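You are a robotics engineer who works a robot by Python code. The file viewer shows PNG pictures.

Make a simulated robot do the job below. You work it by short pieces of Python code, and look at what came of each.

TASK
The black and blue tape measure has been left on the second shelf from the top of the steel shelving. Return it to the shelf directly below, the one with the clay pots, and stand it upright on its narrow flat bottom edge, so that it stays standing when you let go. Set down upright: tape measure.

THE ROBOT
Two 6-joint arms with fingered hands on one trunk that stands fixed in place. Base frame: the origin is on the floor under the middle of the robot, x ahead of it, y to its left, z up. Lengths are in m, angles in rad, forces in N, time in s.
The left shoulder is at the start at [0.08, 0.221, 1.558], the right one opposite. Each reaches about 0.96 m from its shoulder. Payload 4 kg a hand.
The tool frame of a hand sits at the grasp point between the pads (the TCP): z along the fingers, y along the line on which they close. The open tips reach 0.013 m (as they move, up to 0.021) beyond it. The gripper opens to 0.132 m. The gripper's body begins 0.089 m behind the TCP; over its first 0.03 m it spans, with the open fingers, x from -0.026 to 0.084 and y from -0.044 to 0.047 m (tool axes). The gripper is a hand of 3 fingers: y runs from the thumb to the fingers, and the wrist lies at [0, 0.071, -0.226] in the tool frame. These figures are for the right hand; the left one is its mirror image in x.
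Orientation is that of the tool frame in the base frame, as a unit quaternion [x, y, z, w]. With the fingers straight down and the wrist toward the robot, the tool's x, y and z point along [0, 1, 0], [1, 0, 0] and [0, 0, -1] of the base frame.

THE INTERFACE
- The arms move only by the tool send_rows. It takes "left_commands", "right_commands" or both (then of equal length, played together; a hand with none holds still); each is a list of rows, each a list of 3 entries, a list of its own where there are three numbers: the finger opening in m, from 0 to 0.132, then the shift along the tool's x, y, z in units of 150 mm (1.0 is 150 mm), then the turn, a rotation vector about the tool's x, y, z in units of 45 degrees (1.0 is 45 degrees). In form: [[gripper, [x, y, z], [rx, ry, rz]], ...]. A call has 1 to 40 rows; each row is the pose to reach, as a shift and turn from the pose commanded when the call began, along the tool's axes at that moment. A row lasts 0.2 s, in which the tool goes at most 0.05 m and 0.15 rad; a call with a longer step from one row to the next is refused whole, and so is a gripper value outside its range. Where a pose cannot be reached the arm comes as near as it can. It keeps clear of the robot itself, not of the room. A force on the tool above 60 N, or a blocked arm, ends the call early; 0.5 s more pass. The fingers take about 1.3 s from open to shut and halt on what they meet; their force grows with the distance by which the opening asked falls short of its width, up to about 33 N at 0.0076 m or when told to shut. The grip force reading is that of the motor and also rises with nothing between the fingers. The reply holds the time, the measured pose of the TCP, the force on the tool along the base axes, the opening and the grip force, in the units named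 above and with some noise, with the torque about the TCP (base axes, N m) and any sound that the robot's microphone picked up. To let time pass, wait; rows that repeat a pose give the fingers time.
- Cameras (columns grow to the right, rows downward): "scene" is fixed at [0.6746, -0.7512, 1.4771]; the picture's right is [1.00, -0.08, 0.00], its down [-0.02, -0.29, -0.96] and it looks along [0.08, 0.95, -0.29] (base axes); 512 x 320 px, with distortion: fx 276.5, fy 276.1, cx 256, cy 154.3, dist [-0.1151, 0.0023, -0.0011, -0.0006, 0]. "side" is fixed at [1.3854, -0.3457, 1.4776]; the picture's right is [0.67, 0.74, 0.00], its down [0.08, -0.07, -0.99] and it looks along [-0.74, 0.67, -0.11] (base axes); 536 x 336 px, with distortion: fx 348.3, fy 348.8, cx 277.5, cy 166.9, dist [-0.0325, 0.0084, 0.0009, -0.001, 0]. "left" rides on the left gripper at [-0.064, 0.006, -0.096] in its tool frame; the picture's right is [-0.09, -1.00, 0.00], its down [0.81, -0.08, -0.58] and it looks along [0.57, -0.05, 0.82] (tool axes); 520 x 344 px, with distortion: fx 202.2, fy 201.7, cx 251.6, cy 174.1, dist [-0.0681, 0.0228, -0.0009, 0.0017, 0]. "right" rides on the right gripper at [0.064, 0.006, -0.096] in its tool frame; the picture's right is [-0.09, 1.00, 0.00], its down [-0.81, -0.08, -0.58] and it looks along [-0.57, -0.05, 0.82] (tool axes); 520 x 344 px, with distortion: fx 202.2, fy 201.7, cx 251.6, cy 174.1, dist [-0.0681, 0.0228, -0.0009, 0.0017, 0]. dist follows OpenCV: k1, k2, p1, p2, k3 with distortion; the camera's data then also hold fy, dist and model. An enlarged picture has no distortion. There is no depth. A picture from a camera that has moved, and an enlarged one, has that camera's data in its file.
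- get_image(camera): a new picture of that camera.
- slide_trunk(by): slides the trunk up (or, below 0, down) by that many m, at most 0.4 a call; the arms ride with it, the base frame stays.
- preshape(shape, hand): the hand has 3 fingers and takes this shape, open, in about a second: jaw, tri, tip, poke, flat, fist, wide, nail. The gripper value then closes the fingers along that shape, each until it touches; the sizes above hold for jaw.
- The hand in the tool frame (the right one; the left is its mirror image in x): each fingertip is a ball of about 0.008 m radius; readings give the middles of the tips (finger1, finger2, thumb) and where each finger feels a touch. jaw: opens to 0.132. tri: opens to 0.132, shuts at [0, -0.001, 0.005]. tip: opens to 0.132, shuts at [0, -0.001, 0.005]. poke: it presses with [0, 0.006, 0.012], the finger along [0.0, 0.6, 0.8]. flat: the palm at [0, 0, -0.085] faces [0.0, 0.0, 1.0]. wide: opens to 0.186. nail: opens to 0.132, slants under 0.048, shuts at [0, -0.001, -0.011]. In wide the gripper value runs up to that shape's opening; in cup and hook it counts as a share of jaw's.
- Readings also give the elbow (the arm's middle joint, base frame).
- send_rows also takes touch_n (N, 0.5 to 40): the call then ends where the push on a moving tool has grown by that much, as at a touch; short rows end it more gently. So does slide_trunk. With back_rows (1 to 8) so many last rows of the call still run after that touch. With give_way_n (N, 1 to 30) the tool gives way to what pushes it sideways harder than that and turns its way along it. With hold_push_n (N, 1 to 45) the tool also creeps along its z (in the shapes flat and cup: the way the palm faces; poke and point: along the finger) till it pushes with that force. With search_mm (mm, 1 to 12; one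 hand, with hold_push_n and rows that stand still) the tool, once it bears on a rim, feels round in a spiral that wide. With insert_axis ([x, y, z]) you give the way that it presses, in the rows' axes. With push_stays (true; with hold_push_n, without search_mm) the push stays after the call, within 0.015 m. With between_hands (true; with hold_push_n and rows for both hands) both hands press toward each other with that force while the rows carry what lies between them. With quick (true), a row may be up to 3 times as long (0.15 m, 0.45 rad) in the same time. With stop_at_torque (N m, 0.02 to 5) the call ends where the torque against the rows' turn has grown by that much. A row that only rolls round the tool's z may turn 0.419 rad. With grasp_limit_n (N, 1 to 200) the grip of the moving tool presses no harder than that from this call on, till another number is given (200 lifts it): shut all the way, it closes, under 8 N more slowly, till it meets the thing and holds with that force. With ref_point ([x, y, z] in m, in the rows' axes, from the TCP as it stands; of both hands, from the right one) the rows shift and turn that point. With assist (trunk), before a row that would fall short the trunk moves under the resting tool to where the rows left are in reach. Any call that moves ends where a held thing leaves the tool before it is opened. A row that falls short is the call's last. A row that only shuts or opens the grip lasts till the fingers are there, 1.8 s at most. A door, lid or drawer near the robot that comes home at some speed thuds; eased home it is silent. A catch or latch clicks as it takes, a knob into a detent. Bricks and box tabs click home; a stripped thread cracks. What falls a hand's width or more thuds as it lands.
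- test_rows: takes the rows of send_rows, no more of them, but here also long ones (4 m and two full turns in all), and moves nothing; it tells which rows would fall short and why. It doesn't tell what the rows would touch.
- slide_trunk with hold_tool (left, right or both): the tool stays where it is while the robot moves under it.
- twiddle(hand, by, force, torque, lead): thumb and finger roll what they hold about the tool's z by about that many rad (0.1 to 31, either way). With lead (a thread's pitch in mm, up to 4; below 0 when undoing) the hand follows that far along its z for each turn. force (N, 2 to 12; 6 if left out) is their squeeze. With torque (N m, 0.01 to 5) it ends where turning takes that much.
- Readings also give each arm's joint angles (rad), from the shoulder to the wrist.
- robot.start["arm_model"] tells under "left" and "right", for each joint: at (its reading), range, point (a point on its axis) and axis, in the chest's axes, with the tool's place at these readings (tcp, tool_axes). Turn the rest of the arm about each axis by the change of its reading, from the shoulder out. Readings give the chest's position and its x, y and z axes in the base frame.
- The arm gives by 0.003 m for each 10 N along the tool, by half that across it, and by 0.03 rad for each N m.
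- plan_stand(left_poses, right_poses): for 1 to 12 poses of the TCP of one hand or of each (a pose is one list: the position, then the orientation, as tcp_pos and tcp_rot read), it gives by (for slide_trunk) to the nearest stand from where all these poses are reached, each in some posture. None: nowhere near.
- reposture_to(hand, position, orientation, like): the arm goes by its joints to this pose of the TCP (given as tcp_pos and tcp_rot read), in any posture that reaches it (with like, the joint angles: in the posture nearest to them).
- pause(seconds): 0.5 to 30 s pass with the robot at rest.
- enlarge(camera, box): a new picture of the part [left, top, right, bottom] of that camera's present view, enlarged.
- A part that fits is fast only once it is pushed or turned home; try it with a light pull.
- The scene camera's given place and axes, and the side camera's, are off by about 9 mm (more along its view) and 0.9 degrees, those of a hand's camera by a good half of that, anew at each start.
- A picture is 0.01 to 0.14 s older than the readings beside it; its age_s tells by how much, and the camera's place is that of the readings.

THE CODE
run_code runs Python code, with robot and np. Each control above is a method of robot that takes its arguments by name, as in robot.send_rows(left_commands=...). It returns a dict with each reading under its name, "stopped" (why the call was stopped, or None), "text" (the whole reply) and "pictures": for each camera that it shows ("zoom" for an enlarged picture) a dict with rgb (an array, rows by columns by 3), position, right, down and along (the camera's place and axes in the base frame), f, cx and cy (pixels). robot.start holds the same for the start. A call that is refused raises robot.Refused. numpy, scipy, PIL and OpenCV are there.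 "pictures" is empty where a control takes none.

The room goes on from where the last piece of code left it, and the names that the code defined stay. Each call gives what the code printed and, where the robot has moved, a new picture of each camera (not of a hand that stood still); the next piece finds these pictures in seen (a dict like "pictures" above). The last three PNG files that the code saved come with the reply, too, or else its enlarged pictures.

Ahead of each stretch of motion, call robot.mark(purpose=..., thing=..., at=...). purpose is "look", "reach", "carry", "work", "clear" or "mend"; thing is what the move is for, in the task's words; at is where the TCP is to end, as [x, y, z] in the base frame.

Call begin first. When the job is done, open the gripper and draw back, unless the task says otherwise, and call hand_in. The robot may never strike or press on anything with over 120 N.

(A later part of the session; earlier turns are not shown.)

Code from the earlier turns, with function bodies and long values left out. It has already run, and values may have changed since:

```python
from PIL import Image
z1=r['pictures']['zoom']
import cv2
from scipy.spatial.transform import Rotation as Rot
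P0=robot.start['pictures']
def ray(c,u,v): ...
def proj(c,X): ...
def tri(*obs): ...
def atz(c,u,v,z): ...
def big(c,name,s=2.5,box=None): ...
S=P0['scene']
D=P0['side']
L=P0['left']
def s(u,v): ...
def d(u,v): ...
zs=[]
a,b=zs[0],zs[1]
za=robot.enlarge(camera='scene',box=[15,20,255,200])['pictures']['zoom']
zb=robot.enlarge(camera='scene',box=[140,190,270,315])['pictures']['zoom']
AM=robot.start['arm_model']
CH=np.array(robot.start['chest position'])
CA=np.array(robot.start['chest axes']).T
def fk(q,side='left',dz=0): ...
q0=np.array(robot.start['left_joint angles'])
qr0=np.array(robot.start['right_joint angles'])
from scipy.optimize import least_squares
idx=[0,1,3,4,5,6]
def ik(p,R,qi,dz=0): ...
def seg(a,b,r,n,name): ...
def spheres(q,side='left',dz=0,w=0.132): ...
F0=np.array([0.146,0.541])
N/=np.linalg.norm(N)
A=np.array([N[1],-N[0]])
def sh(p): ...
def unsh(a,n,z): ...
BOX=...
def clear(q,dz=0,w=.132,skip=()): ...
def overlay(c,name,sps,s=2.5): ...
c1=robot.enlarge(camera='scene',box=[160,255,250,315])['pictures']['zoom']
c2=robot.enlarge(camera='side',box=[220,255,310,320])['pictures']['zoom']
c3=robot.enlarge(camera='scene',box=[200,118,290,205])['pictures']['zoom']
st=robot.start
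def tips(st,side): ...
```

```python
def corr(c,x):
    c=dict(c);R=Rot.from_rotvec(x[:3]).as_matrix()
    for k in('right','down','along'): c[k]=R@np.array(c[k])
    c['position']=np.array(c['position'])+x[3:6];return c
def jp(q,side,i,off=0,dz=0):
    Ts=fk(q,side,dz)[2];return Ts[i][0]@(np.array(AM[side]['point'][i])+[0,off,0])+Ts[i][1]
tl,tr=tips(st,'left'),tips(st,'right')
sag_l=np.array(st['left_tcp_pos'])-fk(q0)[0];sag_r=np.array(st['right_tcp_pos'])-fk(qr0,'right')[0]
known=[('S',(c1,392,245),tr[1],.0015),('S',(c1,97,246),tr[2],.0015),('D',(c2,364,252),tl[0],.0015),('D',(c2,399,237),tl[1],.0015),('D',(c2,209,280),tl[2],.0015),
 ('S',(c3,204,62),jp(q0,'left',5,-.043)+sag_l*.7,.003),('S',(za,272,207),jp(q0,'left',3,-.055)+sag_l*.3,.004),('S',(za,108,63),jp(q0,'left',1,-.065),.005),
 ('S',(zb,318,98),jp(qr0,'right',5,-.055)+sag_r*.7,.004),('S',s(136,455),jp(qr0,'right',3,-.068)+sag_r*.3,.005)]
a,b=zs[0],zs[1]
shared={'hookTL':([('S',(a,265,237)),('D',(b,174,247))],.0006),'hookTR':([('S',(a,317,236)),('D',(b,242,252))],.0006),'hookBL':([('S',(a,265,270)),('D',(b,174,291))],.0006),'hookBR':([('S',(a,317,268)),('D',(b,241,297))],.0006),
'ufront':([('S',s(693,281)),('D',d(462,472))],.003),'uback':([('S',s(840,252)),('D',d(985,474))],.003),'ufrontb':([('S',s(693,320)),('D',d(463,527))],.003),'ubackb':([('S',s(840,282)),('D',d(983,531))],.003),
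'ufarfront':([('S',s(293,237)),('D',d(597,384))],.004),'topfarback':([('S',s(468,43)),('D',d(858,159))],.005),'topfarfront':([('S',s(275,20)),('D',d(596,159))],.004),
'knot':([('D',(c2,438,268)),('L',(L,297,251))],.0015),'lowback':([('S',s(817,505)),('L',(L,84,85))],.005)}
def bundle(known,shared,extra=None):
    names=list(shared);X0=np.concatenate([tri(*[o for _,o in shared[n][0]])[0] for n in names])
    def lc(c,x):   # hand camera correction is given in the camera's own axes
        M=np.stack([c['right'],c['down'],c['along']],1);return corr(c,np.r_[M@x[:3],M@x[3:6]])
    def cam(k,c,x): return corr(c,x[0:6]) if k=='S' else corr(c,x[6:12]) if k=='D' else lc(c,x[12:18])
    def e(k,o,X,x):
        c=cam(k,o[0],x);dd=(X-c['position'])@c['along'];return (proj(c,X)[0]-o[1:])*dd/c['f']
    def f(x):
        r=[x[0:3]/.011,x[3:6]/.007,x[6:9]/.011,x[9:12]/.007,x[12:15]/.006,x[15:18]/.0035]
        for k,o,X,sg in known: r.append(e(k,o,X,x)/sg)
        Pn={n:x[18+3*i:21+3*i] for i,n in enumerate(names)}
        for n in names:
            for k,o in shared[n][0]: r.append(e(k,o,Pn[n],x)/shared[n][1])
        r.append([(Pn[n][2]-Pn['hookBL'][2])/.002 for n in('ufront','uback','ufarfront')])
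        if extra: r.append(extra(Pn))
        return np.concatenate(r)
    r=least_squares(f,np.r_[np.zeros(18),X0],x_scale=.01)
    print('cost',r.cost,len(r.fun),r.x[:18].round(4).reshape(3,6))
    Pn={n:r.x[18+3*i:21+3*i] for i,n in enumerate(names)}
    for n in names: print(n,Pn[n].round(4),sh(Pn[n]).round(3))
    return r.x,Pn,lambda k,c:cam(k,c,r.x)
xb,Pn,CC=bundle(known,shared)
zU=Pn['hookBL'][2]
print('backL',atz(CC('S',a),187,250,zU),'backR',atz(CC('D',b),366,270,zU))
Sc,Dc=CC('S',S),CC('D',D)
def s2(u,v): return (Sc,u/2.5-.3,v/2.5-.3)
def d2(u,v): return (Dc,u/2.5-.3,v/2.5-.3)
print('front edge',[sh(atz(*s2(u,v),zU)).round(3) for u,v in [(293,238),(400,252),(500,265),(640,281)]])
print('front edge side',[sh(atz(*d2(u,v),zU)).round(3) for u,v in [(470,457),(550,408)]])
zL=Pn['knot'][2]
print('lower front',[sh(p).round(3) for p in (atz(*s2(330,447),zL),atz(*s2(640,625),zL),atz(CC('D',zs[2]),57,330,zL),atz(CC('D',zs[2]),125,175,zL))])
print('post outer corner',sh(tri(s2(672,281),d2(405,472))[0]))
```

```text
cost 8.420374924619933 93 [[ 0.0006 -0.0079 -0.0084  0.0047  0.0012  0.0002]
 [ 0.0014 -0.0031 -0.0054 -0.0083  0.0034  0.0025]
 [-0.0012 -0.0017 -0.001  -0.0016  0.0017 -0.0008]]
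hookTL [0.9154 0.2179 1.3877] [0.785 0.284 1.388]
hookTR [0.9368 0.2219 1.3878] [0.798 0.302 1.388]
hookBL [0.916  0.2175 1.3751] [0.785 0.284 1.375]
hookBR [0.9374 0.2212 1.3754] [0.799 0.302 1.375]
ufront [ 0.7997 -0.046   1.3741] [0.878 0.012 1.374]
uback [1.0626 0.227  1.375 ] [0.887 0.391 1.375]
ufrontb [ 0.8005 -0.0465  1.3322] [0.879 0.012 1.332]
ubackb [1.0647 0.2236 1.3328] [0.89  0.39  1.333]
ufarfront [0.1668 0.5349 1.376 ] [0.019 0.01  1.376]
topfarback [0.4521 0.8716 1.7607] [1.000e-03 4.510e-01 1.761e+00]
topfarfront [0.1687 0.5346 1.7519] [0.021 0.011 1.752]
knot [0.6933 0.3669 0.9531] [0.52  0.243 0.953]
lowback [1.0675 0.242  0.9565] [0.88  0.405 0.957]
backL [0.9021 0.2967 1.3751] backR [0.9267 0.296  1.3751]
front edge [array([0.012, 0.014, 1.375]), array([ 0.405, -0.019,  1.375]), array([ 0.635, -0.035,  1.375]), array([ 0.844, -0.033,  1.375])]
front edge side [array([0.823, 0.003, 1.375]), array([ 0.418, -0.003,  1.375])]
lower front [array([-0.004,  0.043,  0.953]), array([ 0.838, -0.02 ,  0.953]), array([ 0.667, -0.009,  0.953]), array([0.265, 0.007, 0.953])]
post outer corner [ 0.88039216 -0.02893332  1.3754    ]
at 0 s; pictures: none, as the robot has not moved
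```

```python
BOX={'upper':([-.02,-.025,1.328],[.895,.45,1.378]),'lower':([-.02,-.025,.91],[.895,.45,.958]),'top':([-.02,-.025,1.745],[.895,.45,1.8]),
 'postNF':([.835,-.04,0],[.895,.025,1.8]),'postFF':([-.03,-.03,0],[.03,.035,1.8]),'postNB':([.835,.385,0],[.895,.46,1.8]),'wall':([-1,.44,0],[2,.6,2]),
 'box':([.735,.055,1.37],[.81,.145,1.425]),'can':([.575,.27,.96],[.67,.355,1.16]),'jug':([.34,.26,.96],[.55,.39,1.26]),'pot':([.08,.13,.96],[.28,.31,1.17])}
def Rg(yaw,p):
    yaw,p=np.radians([yaw,p]);z=np.array([np.cos(yaw)*np.cos(p),np.sin(yaw)*np.cos(p),-np.sin(p)]);y=np.array([-np.sin(yaw),np.cos(yaw),0]);return np.stack([np.cross(y,z),y,z],1)
G=np.array([.920,.255,1.375+.031])
sk=[('finger','upper'),('thumb','upper')];skl=[('finger','lower'),('thumb','lower')]
for p in(25,30,35,40,45,50,55):
    R=Rg(10,p);q,e=ik(G,R,np.array([0,1.2,0,.8,-.8,-1.2,-.5]));print(p,q.round(2),round(e,4),clear(q,skip=sk))
    for back in ([-.07,-.012,.07],[-.10,-.017,.12]):
        q2,e=ik(G+back,R,q);print('    ',back,q2.round(2),round(e,4),clear(q2))
for pl,yaw in [((.72,.16),10),((.75,.15),10),((.70,.17),10),((.74,.17),0),((.78,.17),10)]:
    for p in (35,45):
        X=np.array([*pl,.953+.031]);q,e=ik(X,Rg(yaw,p),np.array([0,.5,0,1,-.8,-1.2,-.5]));print(pl,sh(X).round(3),yaw,p,q.round(2),round(e,4),clear(q,skip=skl))
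```

```text
25 [ 0.11  0.9   0.    1.21  0.74 -1.09  1.21] 0.0 [(-0.062, 'elbow', 'upper'), (0.05, 'palm', 'box'), (0.06, 'finger', 'wall')]
     [-0.07, -0.012, 0.07] [ 0.1   0.85  0.    1.58  0.65 -1.32  1.43] 0.0 [(-0.059, 'elbow', 'upper'), (0.075, 'thumb', 'box'), (0.116, 'finger', 'wall')]
     [-0.1, -0.017, 0.12] [ 0.1   0.89  0.    1.69  0.63 -1.45  1.52] 0.0 [(-0.062, 'elbow', 'upper'), (0.068, 'wrist', 'top'), (0.099, 'thumb', 'box')]
30 [ 0.11  0.95  0.    1.16  0.71 -1.16  1.28] 0.0 [(-0.062, 'elbow', 'upper'), (0.055, 'palm', 'box'), (0.059, 'finger', 'wall')]
     [-0.07, -0.012, 0.07] [ 0.1   0.9   0.    1.53  0.65 -1.4   1.49] 0.0 [(-0.062, 'elbow', 'upper'), (0.076, 'thumb', 'box'), (0.098, 'wrist', 'top')]
     [-0.1, -0.017, 0.12] [ 0.1   0.94  0.    1.64  0.63 -1.52  1.58] 0.0 [(-0.062, 'elbow', 'upper'), (0.051, 'wrist', 'top'), (0.098, 'thumb', 'box')]
35 [ 0.11  1.01  0.    1.1   0.69 -1.22  1.34] 0.0 [(-0.048, 'elbow', 'upper'), (0.059, 'finger', 'wall'), (0.062, 'palm', 'box')]
     [-0.07, -0.012, 0.07] [ 0.1   0.95  0.    1.48  0.64 -1.46  1.54] 0.0 [(-0.062, 'elbow', 'upper'), (0.076, 'thumb', 'box'), (0.082, 'wrist', 'top')]
     [-0.1, -0.017, 0.12] [ 0.1   0.99  0.    1.59  0.64 -1.58  1.63] 0.0 [(-0.054, 'elbow', 'upper'), (0.034, 'wrist', 'top'), (0.097, 'thumb', 'box')]
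40 [ 0.11  1.07  0.    1.03  0.68 -1.27  1.39] 0.0 [(-0.028, 'elbow', 'upper'), (0.059, 'finger', 'wall'), (0.069, 'palm', 'box')]
     [-0.07, -0.012, 0.07] [ 0.1   1.    0.    1.42  0.64 -1.52  1.59] 0.0 [(-0.05, 'elbow', 'upper'), (0.066, 'wrist', 'top'), (0.075, 'thumb', 'box')]
     [-0.1, -0.017, 0.12] [ 0.1   1.05  0.    1.52  0.64 -1.64  1.68] 0.0 [(-0.036, 'elbow', 'upper'), (0.018, 'wrist', 'top'), (0.097, 'thumb', 'box')]
45 [ 0.11  1.14  0.    0.93  0.68 -1.31  1.42] 0.0 [(-0.003, 'elbow', 'upper'), (0.058, 'finger', 'wall'), (0.077, 'palm', 'box')]
     [-0.07, -0.012, 0.07] [ 0.11  1.06  0.    1.34  0.65 -1.58  1.64] 0.0 [(-0.031, 'elbow', 'upper'), (0.051, 'wrist', 'top'), (0.075, 'thumb', 'box')]
     [-0.1, -0.017, 0.12] [ 0.1   1.1   0.    1.45  0.65 -1.69  1.73] 0.0 [(-0.017, 'elbow', 'upper'), (0.003, 'wrist', 'top'), (0.096, 'thumb', 'box')]
50 [ 0.11  1.22  0.    0.8   0.68 -1.34  1.45] 0.0 [(0.019, 'upper', 'upper'), (0.058, 'finger', 'wall'), (0.085, 'palm', 'box')]
     [-0.07, -0.012, 0.07] [ 0.11  1.12  0.    1.25  0.65 -1.62  1.67] 0.0 [(-0.011, 'elbow', 'upper'), (0.037, 'wrist', 'top'), (0.074, 'thumb', 'box')]
     [-0.1, -0.017, 0.12] [ 0.1   1.16  0.    1.36  0.66 -1.74  1.77] 0.0 [(-0.011, 'wrist', 'top'), (0.003, 'elbow', 'upper'), (0.096, 'thumb', 'box')]
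55 [ 0.11  1.32  0.    0.62  0.68 -1.35  1.46] 0.0 [(0.048, 'upper', 'upper'), (0.058, 'finger', 'wall'), (0.083, 'cam', 'postNB')]
     [-0.07, -0.012, 0.07] [ 0.11  1.18  0.    1.15  0.66 -1.66  1.71] 0.0 [(0.01, 'upper', 'upper'), (0.025, 'wrist', 'top'), (0.074, 'thumb', 'box')]
     [-0.1, -0.017, 0.12] [ 0.11  1.21  0.    1.27  0.67 -1.77  1.8 ] 0.0 [(-0.023, 'wrist', 'top'), (0.019, 'upper', 'upper'), (0.095, 'thumb', 'box')]
(0.72, 0.16) [0.68  0.109 0.984] 10 35 [-0.05  0.21  0.    1.22  0.98 -0.62  0.84] 0.0 [(0.05, 'palm', 'lower'), (0.091, 'thumb', 'postNF'), (0.094, 'finger', 'can')]
(0.72, 0.16) [0.68  0.109 0.984] 10 45 [-0.04  0.26  0.    1.24  0.81 -0.79  1.11] 0.0 [(0.065, 'palm', 'lower'), (0.091, 'thumb', 'postNF'), (0.094, 'finger', 'can')]
(0.75, 0.15) [0.709 0.122 0.984] 10 35 [-0.07  0.3   0.    1.09  1.01 -0.59  0.8 ] 0.0 [(0.05, 'palm', 'lower'), (0.074, 'thumb', 'postNF'), (0.081, 'finger', 'can')]
(0.75, 0.15) [0.709 0.122 0.984] 10 45 [-0.06  0.36  0.    1.1   0.83 -0.75  1.09] 0.0 [(0.065, 'palm', 'lower'), (0.074, 'thumb', 'postNF'), (0.081, 'finger', 'can')]
(0.7, 0.17) [0.659 0.103 0.984] 10 35 [-0.03  0.15  0.    1.3   0.97 -0.65  0.85] 0.0 [(0.05, 'palm', 'lower'), (0.101, 'finger', 'can'), (0.106, 'finger', 'jug')]
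(0.7, 0.17) [0.659 0.103 0.984] 10 45 [-0.02  0.2   0.    1.32  0.8  -0.82  1.12] 0.0 [(0.065, 'palm', 'lower'), (0.1, 'finger', 'can'), (0.106, 'finger', 'jug')]
(0.74, 0.17) [0.688 0.13  0.984] 0 35 [ 0.04  0.3   0.    1.09  1.12 -0.84  0.6 ] 0.0 [(0.05, 'palm', 'lower'), (0.065, 'finger', 'can'), (0.096, 'thumb', 'postNF')]
(0.74, 0.17) [0.688 0.13  0.984] 0 45 [ 0.04  0.36  0.    1.1   0.95 -0.96  0.86] 0.0 [(0.065, 'finger', 'can'), (0.065, 'palm', 'lower'), (0.094, 'elbow', 'upper')]
(0.78, 0.17) [0.718 0.157 0.984] 10 35 [-0.03  0.4   0.    0.93  1.1  -0.6   0.68] 0.0 [(0.046, 'finger', 'can'), (0.05, 'palm', 'lower'), (0.085, 'elbow', 'upper')]
(0.78, 0.17) [0.718 0.157 0.984] 10 45 [-0.02  0.46  0.    0.93  0.9  -0.74  0.98] 0.0 [(0.046, 'finger', 'can'), (0.065, 'palm', 'lower'), (0.067, 'elbow', 'upper')]
at 0 s; pictures: none, as the robot has not moved
```

```python
def Rg2(yaw,p,flip): 
    R=Rg(yaw,p);return R@np.diag([-1,-1,1.]) if flip else R
for flip in(0,1):
  for dz in(0,.029):
    for p in(40,45,50,55):
        R=Rg2(10,p,flip);Gt=G-.011*R[:,2]
        qi=np.array([0,1.2,0,.8,.7,-1.2,1.4])*([1,1,1,1,-1,1,-1] if flip else 1)
        q,e=ik(Gt,R,qi,dz);print(flip,dz,p,q.round(2),round(e,4),clear(q,dz,skip=sk))
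        q2,e=ik(Gt+[-.03,-.03,.06],R,q,dz);print('            ',q2.round(2),round(e,4),clear(q2,dz))
t1=robot.enlarge(camera='side',box=[170,0,420,80])['pictures']['zoom']
t2=robot.enlarge(camera='scene',box=[100,0,280,40])['pictures']['zoom']
t3=robot.enlarge(camera='side',box=[0,120,130,330])['pictures']['zoom']
```

```text
0 0 40 [ 0.11  1.05  0.    1.08  0.68 -1.3   1.41] 0.0 [(-0.033, 'elbow', 'upper'), (0.065, 'finger', 'wall'), (0.068, 'palm', 'box')]
             [ 0.07  1.06  0.    1.26  0.62 -1.43  1.56] 0.0 [(-0.029, 'elbow', 'upper'), (0.068, 'wrist', 'top'), (0.081, 'thumb', 'box')]
0 0 45 [ 0.11  1.12  0.    0.99  0.67 -1.35  1.45] 0.0 [(-0.009, 'elbow', 'upper'), (0.065, 'finger', 'wall'), (0.076, 'palm', 'box')]
             [ 0.07  1.13  0.    1.17  0.62 -1.48  1.6 ] 0.0 [(-0.007, 'elbow', 'upper'), (0.053, 'wrist', 'top'), (0.081, 'thumb', 'box')]
0 0 50 [ 0.11  1.2   0.    0.86  0.67 -1.38  1.48] 0.0 [(0.015, 'upper', 'upper'), (0.064, 'finger', 'wall'), (0.085, 'palm', 'box')]
             [ 0.07  1.2   0.    1.07  0.63 -1.52  1.63] 0.0 [(0.018, 'elbow', 'upper'), (0.038, 'wrist', 'top'), (0.081, 'thumb', 'box')]
0 0 55 [ 0.11  1.3   0.    0.69  0.68 -1.39  1.49] 0.0 [(0.042, 'upper', 'upper'), (0.063, 'finger', 'wall'), (0.082, 'wrist', 'top')]
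             [ 0.07  1.27  0.    0.94  0.64 -1.54  1.65] 0.0 [(0.025, 'wrist', 'top'), (0.037, 'upper', 'upper'), (0.081, 'thumb', 'box')]
0 0.029 40 [ 0.11  1.01  0.    1.08  0.69 -1.27  1.38] 0.0 [(-0.019, 'elbow', 'upper'), (0.065, 'finger', 'wall'), (0.068, 'palm', 'box')]
             [ 0.07  1.01  0.    1.27  0.62 -1.4   1.53] 0.0 [(-0.018, 'elbow', 'upper'), (0.068, 'wrist', 'top'), (0.081, 'thumb', 'box')]
0 0.029 45 [ 0.11  1.08  0.    0.99  0.68 -1.31  1.42] 0.0 [(0.005, 'elbow', 'upper'), (0.065, 'finger', 'wall'), (0.076, 'palm', 'box')]
             [ 0.07  1.08  0.    1.19  0.63 -1.45  1.58] 0.0 [(0.004, 'elbow', 'upper'), (0.052, 'wrist', 'top'), (0.081, 'thumb', 'box')]
0 0.029 50 [ 0.11  1.16  0.    0.87  0.68 -1.35  1.45] 0.0 [(0.031, 'upper', 'upper'), (0.064, 'finger', 'wall'), (0.085, 'palm', 'box')]
             [ 0.07  1.14  0.    1.09  0.63 -1.49  1.61] 0.0 [(0.027, 'elbow', 'upper'), (0.038, 'wrist', 'top'), (0.081, 'thumb', 'box')]
0 0.029 55 [ 0.11  1.25  0.    0.7   0.68 -1.36  1.47] 0.0 [(0.057, 'upper', 'upper'), (0.063, 'finger', 'wall'), (0.082, 'wrist', 'top')]
             [ 0.07  1.22  0.    0.97  0.64 -1.52  1.64] 0.0 [(0.025, 'wrist', 'top'), (0.049, 'upper', 'upper'), (0.081, 'thumb', 'box')]
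1 0 40 [-0.1   1.14  0.    0.91 -0.9  -1.45 -1.14] 0.0 [(-0.003, 'elbow', 'upper'), (0.055, 'cam', 'box'), (0.071, 'thumb', 'wall')]
             [-0.15  1.15  0.    1.08 -0.92 -1.59 -1.25] 0.0 [(0.005, 'elbow', 'upper'), (0.057, 'cam', 'box'), (0.062, 'wrist', 'top')]
1 0 45 [-0.09  1.21  0.    0.79 -0.87 -1.48 -1.17] 0.0 [(0.024, 'elbow', 'upper'), (0.057, 'cam', 'box'), (0.071, 'thumb', 'wall')]
             [-0.14  1.22  0.    0.98 -0.9  -1.63 -1.29] 0.0 [(0.027, 'elbow', 'upper'), (0.047, 'wrist', 'top'), (0.066, 'cam', 'box')]
1 0 50 [-0.09  1.32  0.    0.62 -0.85 -1.49 -1.17] 0.0 [(0.048, 'cam', 'upper'), (0.061, 'cam', 'box'), (0.071, 'thumb', 'wall')]
             [-0.14  1.3   0.    0.85 -0.87 -1.66 -1.31] 0.0 [(0.032, 'wrist', 'top'), (0.055, 'elbow', 'upper'), (0.07, 'wrist', 'postNF')]
1 0 55 [-0.08  1.53  0.    0.21 -0.84 -1.41 -1.09] 0.0012 [(0.058, 'cam', 'upper'), (0.066, 'cam', 'box'), (0.071, 'thumb', 'wall')]
             [-0.13  1.39  0.    0.67 -0.85 -1.67 -1.3 ] 0.0 [(0.019, 'wrist', 'top'), (0.071, 'finger', 'box'), (0.071, 'wrist', 'postNF')]
1 0.029 40 [-0.1   1.1   0.    0.9  -0.91 -1.42 -1.1 ] 0.0 [(0.012, 'elbow', 'upper'), (0.055, 'cam', 'box'), (0.071, 'thumb', 'wall')]
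             [-0.15  1.1   0.    1.09 -0.92 -1.57 -1.22] 0.0 [(0.016, 'elbow', 'upper'), (0.057, 'cam', 'box'), (0.061, 'wrist', 'top')]
1 0.029 45 [-0.09  1.17  0.    0.79 -0.88 -1.45 -1.13] 0.0 [(0.037, 'cam', 'upper'), (0.057, 'cam', 'box'), (0.071, 'thumb', 'wall')]
             [-0.14  1.16  0.    1.   -0.9  -1.61 -1.26] 0.0 [(0.037, 'elbow', 'upper'), (0.046, 'wrist', 'top'), (0.066, 'cam', 'box')]
1 0.029 50 [-0.09  1.27  0.    0.62 -0.85 -1.47 -1.15] 0.0 [(0.048, 'cam', 'upper'), (0.061, 'cam', 'box'), (0.071, 'thumb', 'wall')]
             [-0.14  1.24  0.    0.87 -0.87 -1.64 -1.28] 0.0 [(0.032, 'wrist', 'top'), (0.064, 'elbow', 'upper'), (0.07, 'wrist', 'postNF')]
1 0.029 55 [-0.08  1.49  0.    0.21 -0.84 -1.39 -1.06] 0.0005 [(0.058, 'cam', 'upper'), (0.066, 'cam', 'box'), (0.071, 'thumb', 'wall')]
             [-0.13  1.33  0.    0.71 -0.84 -1.66 -1.29] 0.0 [(0.019, 'wrist', 'top'), (0.071, 'finger', 'box'), (0.071, 'wrist', 'postNF')]
at 0 s; pictures: 014_zoom.png, 015_zoom.png, 016_zoom.png
```

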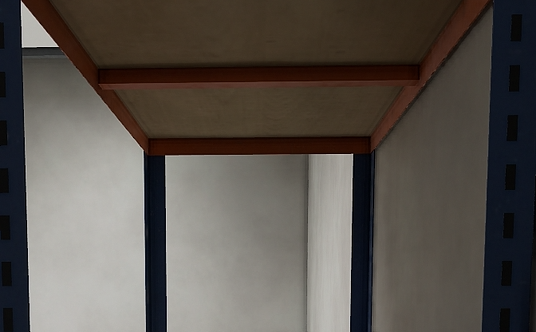

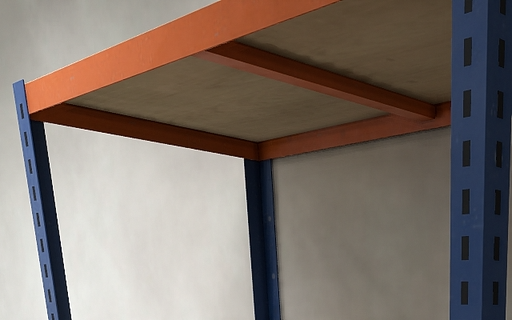

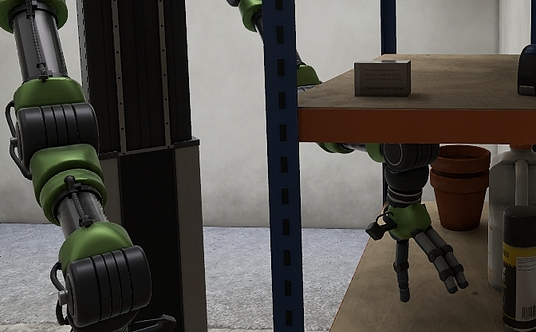

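```python
from scipy.interpolate import BSpline
BOX['top']=([-.02,-.025,1.75],[.895,.45,1.8])
mL=AM['left'];AX=np.array(mL['axis']);PT=np.array(mL['point']);AT=np.array(mL['at'])
LINK={'shoulder':1,'upper':1,'elbow':3,'fore0':3,'fore':4,'wrist':5}
def mkmodel(w,held=None):
    p,R,Ts=fk(AT);sp=spheres(AT,w=w)
    if held is not None: sp+=[(p+R@v,.02,'tape') for v in held]
    li=np.array([LINK.get(n,6) for _,_,n in sp]);c=np.array([CA.T@(x-CH) for x,_,_ in sp])
    return li,c,np.array([r for _,r,_ in sp]),np.array([n for _,_,n in sp])
def fkv(Q,mdl,dz):
    n=len(Q);R=np.tile(np.eye(3),(n,1,1));t=np.zeros((n,3));li,c,_,_=mdl;C=np.zeros((n,len(li),3))
    for i in idx:
        Ri=Rot.from_rotvec(np.outer(Q[:,i]-AT[i],AX[i]/np.linalg.norm(AX[i]))).as_matrix()
        t=t+np.einsum('nij,nj->ni',R,PT[i]-Ri@PT[i]);R=R@Ri
        C[:,li==i]=np.einsum('nij,kj->nki',R,c[li==i])+t[:,None]
    off=CH+np.outer(np.broadcast_to(dz,n),[0,0,1])
    return (R@np.array(mL['tcp'])+t)@CA.T+off,CA@R@np.array(mL['tool_axes']).T,C@CA.T+off[:,None]
so=spheres(qr0,'right');Co=np.array([c for c,_,_ in so]);ro=np.array([r for _,r,_ in so])
def dists(C,mdl,dz):
    Cs=np.stack([(C[...,:2]-F0)@A,(C[...,:2]-F0)@N,C[...,2]],-1);o={}
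    for k,(lo,hi) in BOX.items():
        qd=np.maximum(np.array(lo)-Cs,Cs-np.array(hi));o[k]=np.linalg.norm(np.maximum(qd,0),axis=-1)+np.minimum(qd.max(-1),0)-mdl[2]
    Cr=C-np.outer(np.broadcast_to(dz,len(C)),[0,0,1])[:,None]
    o['rightarm']=(np.linalg.norm(Cr[:,:,None]-Co[8::2],axis=-1)-ro[8::2]).min(-1)-mdl[2]
    return o
RG=np.array(mL['range'])
def plan(way,mdl,dzf,nc=9,n=60,m=.05,wc=30):
    k=3;kn=np.r_[[0]*k,np.linspace(0,1,nc-k+1),[1]*k];B=BSpline.design_matrix(np.linspace(0,1,n),kn,k).toarray()
    way=np.array(way);gre=np.array([kn[i+1:i+k+1].mean() for i in range(nc)])
    c0=np.stack([np.interp(gre,np.linspace(0,1,len(way)),way[:,j]) for j in range(7)],1)
    dz=dzf(np.linspace(0,1,n))
    def Qof(x): c=c0.copy();c[1:-1,idx]=x.reshape(-1,6);return c
    d0=dists(fkv(way[[0,-1]],mdl,dz[[0,-1]])[2],mdl,dz[[0,-1]]);u=np.linspace(0,1,n)[:,None]
    mm={kk:np.minimum(m+(.02 if kk in('rightarm','postNF') else 0),np.minimum(v[0]+u*.2,v[1]+(1-u)*.2)) for kk,v in d0.items()}
    def f(x):
        Q=B@Qof(x);P,R,C=fkv(Q,mdl,dz);dd=dists(C,mdl,dz)
        r=[wc*np.linalg.norm(np.maximum(mm[kk]-v,0),axis=1) for kk,v in dd.items()]
        dR=Rot.from_matrix(R[1:]@R[:-1].transpose(0,2,1)).as_rotvec()
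        r+=[np.diff(P,axis=0).ravel()*8,np.diff(P,2,axis=0).ravel()*60,dR.ravel()*2.5,np.diff(dR,axis=0).ravel()*12,np.diff(Q,axis=0).ravel()*1.5]
        r+=[5*np.maximum(RG[idx,0]+.15-Q[:,idx],0).ravel(),5*np.maximum(Q[:,idx]-RG[idx,1]+.15,0).ravel(),5*np.maximum(Q[:,5]+.5,0)]
        if 'tape' in mdl[3]: r.append(3*(R@up_t-[0,0,1]).ravel()*wup)
        return np.concatenate(r)
    r=least_squares(f,c0[1:-1][:,idx].ravel(),max_nfev=60);return BSpline(kn,Qof(r.x),k),r.cost
def report(Q,mdl,dz):
    P,R,C=fkv(Q,mdl,dz);dd=dists(C,mdl,dz)
    for i in range(len(Q)):
        bb=sorted((round(float(v[i].min()),3),str(mdl[3][v[i].argmin()]),kk) for kk,v in dd.items())[:2]
        print(i,P[i].round(3),'n%.2f'%sh(P[i])[1],'pitch %d'%np.degrees(-np.arcsin(R[i,2,2])),Q[i,idx].round(2),bb)
PITCH=54;Rgr=Rg(10,PITCH);tipc=np.array([.920,.255,1.375+.028]);Gt=tipc-.011*Rgr[:,2]
qg,e=ik(Gt,Rgr,np.array([0,1.2,0,.8,.7,-1.2,1.4]),.029)
Ppre=Gt+[-.045,-.018,.065];qpre,e=ik(Ppre,Rgr,qg,.029);print(Gt,qg,Ppre,qpre,clear(qpre,.029))
qa,e=ik(np.array([.53,0,1.06]),Rg(-40,55),np.array([-.4,.2,0,1.5,.3,-1.5,.5]));print(qa,e)
qb,e=ik(np.array([.62,-.03,1.5]),Rg(-10,45),np.array([-.4,.8,0,1.9,.5,-1.7,1.5]),.029);print(qb,e)
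mdl=mkmodel(.132);dzf=lambda u:np.clip((u-.5)*20,0,1)*.029
sp1,cost=plan([q0,qa,qb,qpre],mdl,dzf,nc=10);print(cost)
u=np.linspace(0,1,31);report(sp1(u),mdl,dzf(u))
```

```text
[0.91363259 0.25387725 1.41189919] [ 0.11402578  1.22544995  0.          0.74247871  0.67959972 -1.35867201
  1.46426106] [0.86863259 0.23587725 1.47689919] [ 0.09435306  1.16197253  0.          1.08798437  0.64933473 -1.5708677
  1.65221756] [(0.03, 'wrist', 'top'), (0.034, 'elbow', 'upper'), (0.081, 'thumb', 'box')]
[-0.20863266  0.07547918  0.          1.77096081  0.88978853 -1.65944785
  1.02576827] 4.661492527179146e-09
[-0.37125227  0.76486623  0.          2.07622343  0.58741567 -1.89973605
  1.94564316] 3.4327064110482324e-11
4.682105790800563
0 [0.725 0.221 1.032] n0.16 pitch 61 [ 0.    0.64  0.99  0.   -1.82  0.  ] [(0.011, 'elbow', 'upper'), (0.02, 'thumb', 'lower')]
1 [0.715 0.193 1.046] n0.13 pitch 47 [-0.05  0.44  1.31  0.02 -1.71  0.07] [(0.021, 'thumb', 'lower'), (0.021, 'wrist', 'upper')]
2 [0.699 0.166 1.062] n0.10 pitch 36 [-0.1   0.29  1.52  0.02 -1.57  0.14] [(0.028, 'wrist', 'upper'), (0.029, 'thumb', 'lower')]
3 [0.682 0.14  1.077] n0.07 pitch 27 [-0.17  0.17  1.65  0.   -1.42  0.22] [(0.038, 'wrist', 'upper'), (0.039, 'thumb', 'lower')]
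4 [0.664 0.113 1.093] n0.04 pitch 20 [-0.24  0.08  1.74 -0.03 -1.31  0.3 ] [(0.048, 'wrist', 'upper'), (0.052, 'thumb', 'lower')]
5 [0.643 0.087 1.11 ] n0.00 pitch 16 [-0.32  0.02  1.82 -0.08 -1.25  0.4 ] [(0.063, 'wrist', 'upper'), (0.069, 'thumb', 'lower')]
6 [0.621 0.063 1.132] n-0.03 pitch 13 [-0.4  -0.02  1.9  -0.13 -1.24  0.49] [(0.08, 'wrist', 'upper'), (0.092, 'thumb', 'lower')]
7 [0.6   0.043 1.155] n-0.06 pitch 11 [-0.48 -0.05  1.98 -0.18 -1.27  0.59] [(0.091, 'finger', 'upper'), (0.113, 'wrist', 'rightarm')]
8 [0.581 0.027 1.182] n-0.08 pitch 10 [-0.56 -0.06  2.06 -0.23 -1.32  0.68] [(0.072, 'finger', 'upper'), (0.091, 'wrist', 'rightarm')]
9 [0.566 0.016 1.211] n-0.10 pitch 9 [-0.62 -0.05  2.12 -0.28 -1.38  0.75] [(0.055, 'finger', 'upper'), (0.077, 'wrist', 'rightarm')]
10 [0.555 0.008 1.242] n-0.11 pitch 7 [-0.68 -0.03  2.18 -0.33 -1.44  0.82] [(0.048, 'finger', 'upper'), (0.07, 'wrist', 'rightarm')]
11 [0.547 0.004 1.273] n-0.12 pitch 6 [-0.72 -0.    2.23 -0.38 -1.49  0.88] [(0.053, 'finger', 'upper'), (0.069, 'wrist', 'rightarm')]
12 [0.543 0.003 1.304] n-0.13 pitch 4 [-0.75  0.04  2.27 -0.43 -1.55  0.92] [(0.057, 'finger', 'upper'), (0.073, 'wrist', 'rightarm')]
13 [0.542 0.004 1.333] n-0.13 pitch 3 [-0.77  0.09  2.29 -0.48 -1.6   0.97] [(0.059, 'finger', 'upper'), (0.077, 'flange', 'rightarm')]
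14 [0.544 0.009 1.36 ] n-0.12 pitch 2 [-0.78  0.15  2.3  -0.53 -1.64  1.01] [(0.066, 'finger', 'upper'), (0.084, 'flange', 'rightarm')]
15 [0.549 0.017 1.386] n-0.11 pitch 1 [-0.79  0.21  2.29 -0.58 -1.69  1.05] [(0.076, 'finger', 'upper'), (0.096, 'flange', 'rightarm')]
16 [0.557 0.028 1.429] n-0.10 pitch 1 [-0.77  0.28  2.28 -0.62 -1.73  1.08] [(0.072, 'thumb', 'upper'), (0.109, 'wrist', 'rightarm')]
17 [0.566 0.042 1.462] n-0.08 pitch 1 [-0.75  0.36  2.26 -0.66 -1.76  1.11] [(0.056, 'thumb', 'upper'), (0.118, 'fore', 'rightarm')]
18 [0.578 0.061 1.484] n-0.06 pitch 1 [-0.71  0.43  2.23 -0.7  -1.8   1.13] [(0.049, 'thumb', 'upper'), (0.116, 'fore0', 'rightarm')]
19 [0.593 0.082 1.504] n-0.03 pitch 2 [-0.67  0.5   2.18 -0.73 -1.83  1.15] [(0.056, 'thumb', 'upper'), (0.095, 'thumb', 'box')]
20 [0.613 0.103 1.521] n-0.01 pitch 3 [-0.61  0.58  2.12 -0.74 -1.84  1.18] [(0.073, 'thumb', 'upper'), (0.074, 'thumb', 'box')]
21 [0.64  0.123 1.535] n0.03 pitch 4 [-0.55  0.67  2.01 -0.73 -1.85  1.22] [(0.059, 'thumb', 'box'), (0.088, 'thumb', 'upper')]
22 [0.677 0.142 1.543] n0.07 pitch 7 [-0.48  0.76  1.87 -0.7  -1.83  1.3 ] [(0.055, 'thumb', 'box'), (0.085, 'elbow', 'upper')]
23 [0.721 0.161 1.544] n0.11 pitch 10 [-0.41  0.86  1.69 -0.64 -1.8   1.39] [(0.051, 'thumb', 'box'), (0.058, 'elbow', 'upper')]
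24 [0.766 0.182 1.536] n0.16 pitch 15 [-0.34  0.96  1.5  -0.54 -1.75  1.49] [(0.034, 'elbow', 'upper'), (0.046, 'thumb', 'box')]
25 [0.807 0.203 1.521] n0.20 pitch 21 [-0.26  1.06  1.31 -0.41 -1.7   1.57] [(0.025, 'elbow', 'upper'), (0.042, 'wrist', 'top')]
26 [0.842 0.22  1.5  ] n0.24 pitch 29 [-0.19  1.13  1.14 -0.25 -1.63  1.62] [(0.031, 'elbow', 'upper'), (0.042, 'wrist', 'top')]
27 [0.868 0.23  1.481] n0.26 pitch 38 [-0.11  1.19  1.02 -0.04 -1.57  1.63] [(0.044, 'elbow', 'upper'), (0.047, 'wrist', 'top')]
28 [0.884 0.235 1.468] n0.27 pitch 46 [-0.04  1.22  0.96  0.19 -1.53  1.63] [(0.043, 'wrist', 'top'), (0.047, 'thumb', 'upper')]
29 [0.886 0.236 1.467] n0.28 pitch 51 [ 0.03  1.21  0.98  0.42 -1.52  1.63] [(0.037, 'wrist', 'top'), (0.051, 'upper', 'upper')]
30 [0.869 0.236 1.477] n0.27 pitch 53 [ 0.09  1.16  1.09  0.65 -1.57  1.65] [(0.03, 'wrist', 'top'), (0.034, 'upper', 'upper')]
at 0 s; pictures: none, as the robot has not moved
```

```python
def plan(way,mdl,dzf,nc=9,n=60,m=.045,wc=30,wroll=1.,pitch=None,wp=.6,ramp=.2):
    k=3;kn=np.r_[[0]*k,np.linspace(0,1,nc-k+1),[1]*k];B=BSpline.design_matrix(np.linspace(0,1,n),kn,k).toarray()
    way=np.array(way);gre=np.array([kn[i+1:i+k+1].mean() for i in range(nc)])
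    c0=np.stack([np.interp(gre,np.linspace(0,1,len(way)),way[:,j]) for j in range(7)],1)
    dz=dzf(np.linspace(0,1,n))
    def Qof(x): c=c0.copy();c[1:-1,idx]=x.reshape(-1,6);return c
    d0=dists(fkv(way[[0,-1]],mdl,dz[[0,-1]])[2],mdl,dz[[0,-1]]);u=np.linspace(0,1,n)[:,None]
    mm={kk:np.minimum(m+(.025 if kk in('rightarm','postNF') else 0),np.minimum(v[0]+u*ramp,v[1]+(1-u)*ramp)) for kk,v in d0.items()}
    def f(x):
        Q=B@Qof(x);P,R,C=fkv(Q,mdl,dz);dd=dists(C,mdl,dz);P=P-np.outer(dz,[0,0,1])
        r=[wc*np.linalg.norm(np.maximum(mm[kk]-v,0),axis=1) for kk,v in dd.items()]
        dR=Rot.from_matrix(R[1:]@R[:-1].transpose(0,2,1)).as_rotvec()
        r+=[np.diff(P,axis=0).ravel()*8,np.diff(P,2,axis=0).ravel()*60,dR.ravel()*2.5,np.diff(dR,axis=0).ravel()*12,np.diff(Q,axis=0).ravel()*1.5]
        r+=[5*np.maximum(RG[idx,0]+.12-Q[:,idx],0).ravel(),5*np.maximum(Q[:,idx]-RG[idx,1]+.12,0).ravel(),5*np.maximum(Q[:,5]+.5,0)]
        r.append(wroll*R[:,2,1]*(np.clip((u[:,0]-.15)*3,0,1) if 'tape' not in mdl[3] else 1))
        if pitch: r.append(wp*(np.arcsin(-R[:,2,2])-np.radians(pitch)))
        return np.concatenate(r)
    r=least_squares(f,c0[1:-1][:,idx].ravel(),max_nfev=80);return BSpline(kn,Qof(r.x),k),r.cost
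def report(Q,mdl,dz):
    P,R,C=fkv(Q,mdl,dz);dd=dists(C,mdl,dz)
    for i in range(len(Q)):
        bb=sorted((round(float(v[i].min()),3),str(mdl[3][v[i].argmin()]),kk) for kk,v in dd.items())[:2]
        print(i,P[i].round(3),'n%.2f'%sh(P[i])[1],'y/p/r %d %d %d'%tuple(np.degrees([np.arctan2(-R[i,0,1],R[i,1,1]),-np.arcsin(R[i,2,2]),np.arcsin(R[i,2,1])])),Q[i,idx].round(2),bb)
Ppre=Gt+[-.028,-.008,.05];qpre,e=ik(Ppre,Rgr,qg,.029);print(Ppre,qpre,clear(qpre,.029))
mdl=mkmodel(.12)
sp1,cost=plan([q0,qa,qb,qpre],mdl,dzf,nc=10,pitch=50,wroll=1.5,wp=.6,m=.04);print(cost)
report(sp1(u),mdl,dzf(u))
```

```text
[0.88563259 0.24587725 1.46189919] [ 0.10688038  1.19091244  0.          0.97353133  0.65864316 -1.50911272
  1.59217795] [(0.04, 'upper', 'upper'), (0.044, 'wrist', 'top'), (0.088, 'finger', 'wall')]
3.7123767495551396
0 [0.725 0.221 1.032] n0.16 y/p/r -90 61 28 [ 0.    0.64  0.99  0.   -1.82  0.  ] [(0.011, 'elbow', 'upper'), (0.023, 'thumb', 'lower')]
1 [0.716 0.187 1.035] n0.13 y/p/r -72 53 32 [ 0.01  0.52  1.18  0.25 -1.76  0.16] [(0.019, 'wrist', 'upper'), (0.023, 'thumb', 'lower')]
2 [0.705 0.153 1.04 ] n0.09 y/p/r -56 47 32 [ 0.    0.4   1.32  0.44 -1.65  0.33] [(0.026, 'wrist', 'upper'), (0.029, 'thumb', 'lower')]
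3 [0.692 0.122 1.045] n0.06 y/p/r -42 42 28 [-0.04  0.31  1.43  0.56 -1.52  0.5 ] [(0.035, 'wrist', 'upper'), (0.038, 'thumb', 'lower')]
4 [0.678 0.095 1.05 ] n0.03 y/p/r -31 40 23 [-0.09  0.23  1.52  0.63 -1.39  0.68] [(0.039, 'wrist', 'upper'), (0.049, 'thumb', 'lower')]
5 [0.663 0.072 1.061] n0.01 y/p/r -22 40 18 [-0.15  0.17  1.61  0.63 -1.29  0.89] [(0.039, 'wrist', 'upper'), (0.07, 'thumb', 'lower')]
6 [0.648 0.051 1.078] n-0.02 y/p/r -15 42 13 [-0.23  0.14  1.69  0.59 -1.23  1.11] [(0.046, 'wrist', 'upper'), (0.094, 'thumb', 'postNF')]
7 [0.634 0.031 1.101] n-0.04 y/p/r -9 43 10 [-0.3   0.13  1.78  0.51 -1.2   1.33] [(0.041, 'wrist', 'upper'), (0.095, 'thumb', 'postNF')]
8 [0.621 0.013 1.129] n-0.07 y/p/r -3 45 7 [-0.37  0.13  1.86  0.41 -1.2   1.55] [(0.04, 'wrist', 'upper'), (0.097, 'thumb', 'rightarm')]
9 [ 0.61  -0.002  1.16 ] n-0.09 y/p/r 2 46 5 [-0.44  0.16  1.93  0.3  -1.23  1.76] [(0.056, 'wrist', 'upper'), (0.075, 'thumb', 'rightarm')]
10 [ 0.6   -0.014  1.193] n-0.10 y/p/r 7 47 3 [-0.5   0.2   1.99  0.19 -1.29  1.94] [(0.065, 'thumb', 'rightarm'), (0.069, 'cam', 'upper')]
11 [ 0.593 -0.021  1.227] n-0.11 y/p/r 13 48 2 [-0.55  0.25  2.03  0.08 -1.36  2.1 ] [(0.069, 'thumb', 'rightarm'), (0.075, 'cam', 'upper')]
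12 [ 0.588 -0.023  1.261] n-0.11 y/p/r 20 49 1 [-0.59  0.32  2.06 -0.03 -1.44  2.23] [(0.067, 'finger', 'upper'), (0.086, 'thumb', 'rightarm')]
13 [ 0.586 -0.021  1.296] n-0.11 y/p/r 26 49 0 [-0.62  0.39  2.07 -0.14 -1.53  2.32] [(0.049, 'finger', 'upper'), (0.104, 'thumb', 'postNF')]
14 [ 0.586 -0.015  1.33 ] n-0.11 y/p/r 32 49 0 [-0.64  0.47  2.07 -0.24 -1.61  2.38] [(0.043, 'finger', 'upper'), (0.095, 'thumb', 'postNF')]
15 [ 0.59  -0.005  1.362] n-0.10 y/p/r 38 49 0 [-0.64  0.55  2.05 -0.33 -1.67  2.42] [(0.04, 'finger', 'upper'), (0.085, 'thumb', 'postNF')]
16 [0.597 0.009 1.41 ] n-0.08 y/p/r 44 48 0 [-0.63  0.63  2.02 -0.41 -1.73  2.45] [(0.043, 'finger', 'upper'), (0.075, 'thumb', 'postNF')]
17 [0.609 0.028 1.444] n-0.06 y/p/r 50 48 0 [-0.61  0.7   1.97 -0.47 -1.76  2.46] [(0.056, 'thumb', 'upper'), (0.07, 'thumb', 'postNF')]
18 [0.625 0.052 1.461] n-0.03 y/p/r 56 48 0 [-0.56  0.76  1.91 -0.53 -1.78  2.49] [(0.062, 'finger', 'upper'), (0.069, 'thumb', 'box')]
19 [0.646 0.079 1.473] n-0.00 y/p/r 61 48 0 [-0.51  0.81  1.83 -0.56 -1.77  2.51] [(0.043, 'thumb', 'box'), (0.07, 'finger', 'upper')]
20 [0.674 0.108 1.482] n0.04 y/p/r 66 47 0 [-0.45  0.87  1.73 -0.58 -1.74  2.53] [(0.04, 'thumb', 'box'), (0.068, 'elbow', 'upper')]
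21 [0.707 0.136 1.487] n0.08 y/p/r 68 47 0 [-0.38  0.93  1.62 -0.56 -1.69  2.54] [(0.044, 'thumb', 'box'), (0.047, 'elbow', 'upper')]
22 [0.745 0.159 1.489] n0.13 y/p/r 68 47 1 [-0.32  0.99  1.48 -0.5  -1.62  2.54] [(0.03, 'elbow', 'upper'), (0.037, 'wrist', 'top')]
23 [0.785 0.177 1.489] n0.17 y/p/r 65 48 2 [-0.26  1.06  1.33 -0.41 -1.54  2.51] [(0.024, 'elbow', 'upper'), (0.035, 'wrist', 'top')]
24 [0.821 0.192 1.485] n0.20 y/p/r 61 50 3 [-0.2   1.12  1.19 -0.3  -1.46  2.46] [(0.03, 'elbow', 'upper'), (0.035, 'wrist', 'top')]
25 [0.849 0.204 1.479] n0.23 y/p/r 55 52 3 [-0.15  1.17  1.08 -0.16 -1.39  2.38] [(0.038, 'wrist', 'top'), (0.04, 'elbow', 'upper')]
26 [0.869 0.215 1.473] n0.25 y/p/r 48 54 2 [-0.1   1.2   1.02 -0.   -1.36  2.27] [(0.044, 'wrist', 'top'), (0.047, 'elbow', 'upper')]
27 [0.88  0.224 1.469] n0.26 y/p/r 40 55 1 [-0.05  1.2   1.01  0.16 -1.35  2.12] [(0.043, 'wrist', 'top'), (0.046, 'elbow', 'upper')]
28 [0.885 0.232 1.466] n0.27 y/p/r 30 55 1 [ 0.    1.18  1.02  0.33 -1.38  1.95] [(0.042, 'elbow', 'upper'), (0.043, 'wrist', 'top')]
29 [0.887 0.239 1.465] n0.28 y/p/r 20 54 0 [ 0.05  1.18  1.02  0.5  -1.44  1.77] [(0.04, 'elbow', 'upper'), (0.044, 'wrist', 'top')]
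30 [0.886 0.246 1.462] n0.28 y/p/r 10 53 0 [ 0.11  1.19  0.97  0.66 -1.51  1.59] [(0.04, 'upper', 'upper'), (0.044, 'wrist', 'top')]
at 0 s; pictures: none, as the robot has not moved
```

```python
Rf=Rg2(10,48,1);Gf=tipc-.011*Rf[:,2]
qgf,e=ik(Gf,Rf,np.array([0,1.2,0,.8,-.7,-1.2,-1.2]),.029);print(qgf,e,clear(qgf,.029,skip=sk))
Ppf=Gf+[-.045,-.012,.045];qpf,e=ik(Ppf,Rf,qgf,.029);print(Ppf,qpf,clear(qpf,.029))
qaf,e=ik(np.array([.58,0.02,1.08]),Rg2(50,50,1),np.array([-.4,.2,0,1.5,-.5,-1.5,-.5]));print(qaf,e)
qbf,e=ik(np.array([.6,.03,1.5]),Rg2(20,40,1),np.array([-.5,.8,0,1.9,-.8,-1.7,-1.2]),.029);print(qbf,e)
sp1f,cost=plan([q0,qaf,qbf,qpf],mdl,dzf,nc=10,pitch=45,wroll=1.5,wp=.4,m=.04);print(cost)
report(sp1f(u),mdl,dzf(u))
```

```text
[-0.09072926  1.22413479  0.          0.69831888 -0.8622386  -1.46056048
 -1.14151731] 3.0264594914223275e-09 [(0.041, 'cam', 'upper'), (0.058, 'cam', 'box'), (0.071, 'thumb', 'wall')]
[0.86775138 0.24172187 1.45617459] [-0.11514972  1.11994198  0.          1.06048469 -0.87027035 -1.64469114
 -1.32376783] [(0.021, 'elbow', 'upper'), (0.061, 'wrist', 'top'), (0.067, 'finger', 'box')]
[-0.65275042  0.45468008  0.          1.16327127 -0.81108527 -2.00713
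 -0.10274564] 0.069476073393374
[-0.70764319  0.74110275  0.          1.89889509 -1.5563561  -2.00713
 -1.47894778] 0.03304264506375297
2.34339490156526
0 [0.725 0.221 1.032] n0.16 y/p/r -90 61 28 [ 0.    0.64  0.99  0.   -1.82  0.  ] [(0.011, 'elbow', 'upper'), (0.023, 'thumb', 'lower')]
1 [0.716 0.206 1.031] n0.14 y/p/r -104 57 27 [-0.12  0.6   1.03 -0.26 -1.83 -0.01] [(0.019, 'wrist', 'upper'), (0.024, 'thumb', 'lower')]
2 [0.705 0.191 1.034] n0.12 y/p/r -115 52 24 [-0.22  0.56  1.06 -0.47 -1.83 -0.03] [(0.026, 'wrist', 'upper'), (0.03, 'thumb', 'lower')]
3 [0.694 0.174 1.039] n0.10 y/p/r -125 47 19 [-0.3   0.52  1.09 -0.64 -1.83 -0.07] [(0.035, 'wrist', 'upper'), (0.041, 'thumb', 'lower')]
4 [0.685 0.157 1.047] n0.08 y/p/r -133 43 15 [-0.36  0.48  1.13 -0.78 -1.83 -0.14] [(0.045, 'wrist', 'upper'), (0.054, 'thumb', 'lower')]
5 [0.677 0.139 1.06 ] n0.06 y/p/r -140 41 10 [-0.42  0.45  1.19 -0.88 -1.84 -0.24] [(0.057, 'wrist', 'upper'), (0.072, 'thumb', 'lower')]
6 [0.67  0.12  1.078] n0.05 y/p/r -146 41 7 [-0.46  0.42  1.27 -0.95 -1.85 -0.36] [(0.066, 'wrist', 'upper'), (0.087, 'finger', 'postNF')]
7 [0.662 0.102 1.1  ] n0.03 y/p/r -152 41 5 [-0.49  0.4   1.36 -0.99 -1.86 -0.49] [(0.074, 'wrist', 'upper'), (0.079, 'finger', 'postNF')]
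8 [0.655 0.084 1.124] n0.01 y/p/r -157 42 3 [-0.52  0.38  1.46 -1.02 -1.87 -0.62] [(0.073, 'finger', 'postNF'), (0.082, 'flange', 'upper')]
9 [0.647 0.065 1.15 ] n-0.01 y/p/r -162 43 2 [-0.55  0.38  1.55 -1.04 -1.87 -0.75] [(0.068, 'finger', 'postNF'), (0.069, 'flange', 'upper')]
10 [0.638 0.046 1.176] n-0.03 y/p/r -167 44 1 [-0.58  0.38  1.64 -1.05 -1.88 -0.87] [(0.057, 'palm', 'upper'), (0.065, 'finger', 'postNF')]
11 [0.63  0.027 1.202] n-0.05 y/p/r -171 44 1 [-0.61  0.38  1.71 -1.06 -1.88 -0.97] [(0.051, 'palm', 'upper'), (0.07, 'finger', 'postNF')]
12 [0.621 0.008 1.229] n-0.07 y/p/r -176 44 1 [-0.65  0.39  1.78 -1.07 -1.89 -1.06] [(0.055, 'palm', 'upper'), (0.067, 'wrist', 'rightarm')]
13 [ 0.611 -0.01   1.254] n-0.09 y/p/r 179 43 1 [-0.68  0.41  1.83 -1.08 -1.89 -1.14] [(0.056, 'thumb', 'upper'), (0.064, 'wrist', 'rightarm')]
14 [ 0.601 -0.026  1.279] n-0.11 y/p/r 176 42 0 [-0.72  0.42  1.89 -1.1  -1.89 -1.2 ] [(0.048, 'thumb', 'upper'), (0.065, 'wrist', 'rightarm')]
15 [ 0.592 -0.039  1.303] n-0.12 y/p/r 174 41 0 [-0.75  0.44  1.93 -1.13 -1.89 -1.25] [(0.04, 'thumb', 'upper'), (0.065, 'fore', 'rightarm')]
16 [ 0.585 -0.047  1.345] n-0.13 y/p/r 172 39 0 [-0.77  0.45  1.96 -1.15 -1.89 -1.29] [(0.04, 'thumb', 'upper'), (0.066, 'fore', 'rightarm')]
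17 [ 0.582 -0.05   1.376] n-0.14 y/p/r 172 38 0 [-0.78  0.48  1.99 -1.17 -1.89 -1.33] [(0.043, 'thumb', 'upper'), (0.07, 'fore', 'rightarm')]
18 [ 0.584 -0.044  1.397] n-0.13 y/p/r 172 37 0 [-0.78  0.5   2.01 -1.19 -1.89 -1.37] [(0.04, 'thumb', 'upper'), (0.075, 'fore0', 'rightarm')]
19 [ 0.591 -0.033  1.417] n-0.12 y/p/r 173 36 0 [-0.76  0.53  2.03 -1.2  -1.89 -1.4 ] [(0.039, 'thumb', 'upper'), (0.08, 'fore0', 'rightarm')]
20 [ 0.602 -0.016  1.435] n-0.10 y/p/r 174 35 0 [-0.72  0.57  2.03 -1.21 -1.89 -1.43] [(0.045, 'thumb', 'upper'), (0.088, 'fore0', 'rightarm')]
21 [0.614 0.006 1.452] n-0.08 y/p/r 177 34 0 [-0.68  0.6   2.03 -1.22 -1.89 -1.46] [(0.059, 'thumb', 'upper'), (0.092, 'thumb', 'box')]
22 [0.628 0.029 1.468] n-0.05 y/p/r -179 34 0 [-0.63  0.64  2.01 -1.24 -1.89 -1.48] [(0.075, 'thumb', 'upper'), (0.082, 'finger', 'postNF')]
23 [0.644 0.054 1.481] n-0.02 y/p/r -176 34 -1 [-0.58  0.68  1.98 -1.25 -1.89 -1.49] [(0.072, 'finger', 'postNF'), (0.086, 'finger', 'upper')]
24 [0.663 0.078 1.492] n0.01 y/p/r -173 34 -1 [-0.53  0.73  1.93 -1.26 -1.89 -1.5 ] [(0.07, 'finger', 'postNF'), (0.087, 'finger', 'upper')]
25 [0.687 0.101 1.5  ] n0.04 y/p/r -170 35 -1 [-0.47  0.78  1.84 -1.25 -1.89 -1.49] [(0.066, 'finger', 'postNF'), (0.067, 'finger', 'box')]
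26 [0.718 0.122 1.504] n0.08 y/p/r -167 37 -2 [-0.41  0.85  1.72 -1.22 -1.89 -1.46] [(0.053, 'finger', 'box'), (0.06, 'elbow', 'upper')]
27 [0.754 0.143 1.503] n0.12 y/p/r -166 40 -2 [-0.35  0.93  1.56 -1.17 -1.88 -1.42] [(0.038, 'elbow', 'upper'), (0.049, 'wrist', 'top')]
28 [0.793 0.169 1.497] n0.17 y/p/r -165 43 -2 [-0.28  1.01  1.39 -1.09 -1.85 -1.38] [(0.023, 'elbow', 'upper'), (0.037, 'wrist', 'top')]
29 [0.831 0.202 1.481] n0.22 y/p/r -166 46 -1 [-0.2   1.08  1.21 -0.99 -1.78 -1.35] [(0.019, 'elbow', 'upper'), (0.039, 'finger', 'box')]
30 [0.868 0.242 1.456] n0.27 y/p/r -169 47 0 [-0.12  1.12  1.06 -0.87 -1.64 -1.32] [(0.021, 'elbow', 'upper'), (0.061, 'wrist', 'top')]
at 0 s; pictures: none, as the robot has not moved
```

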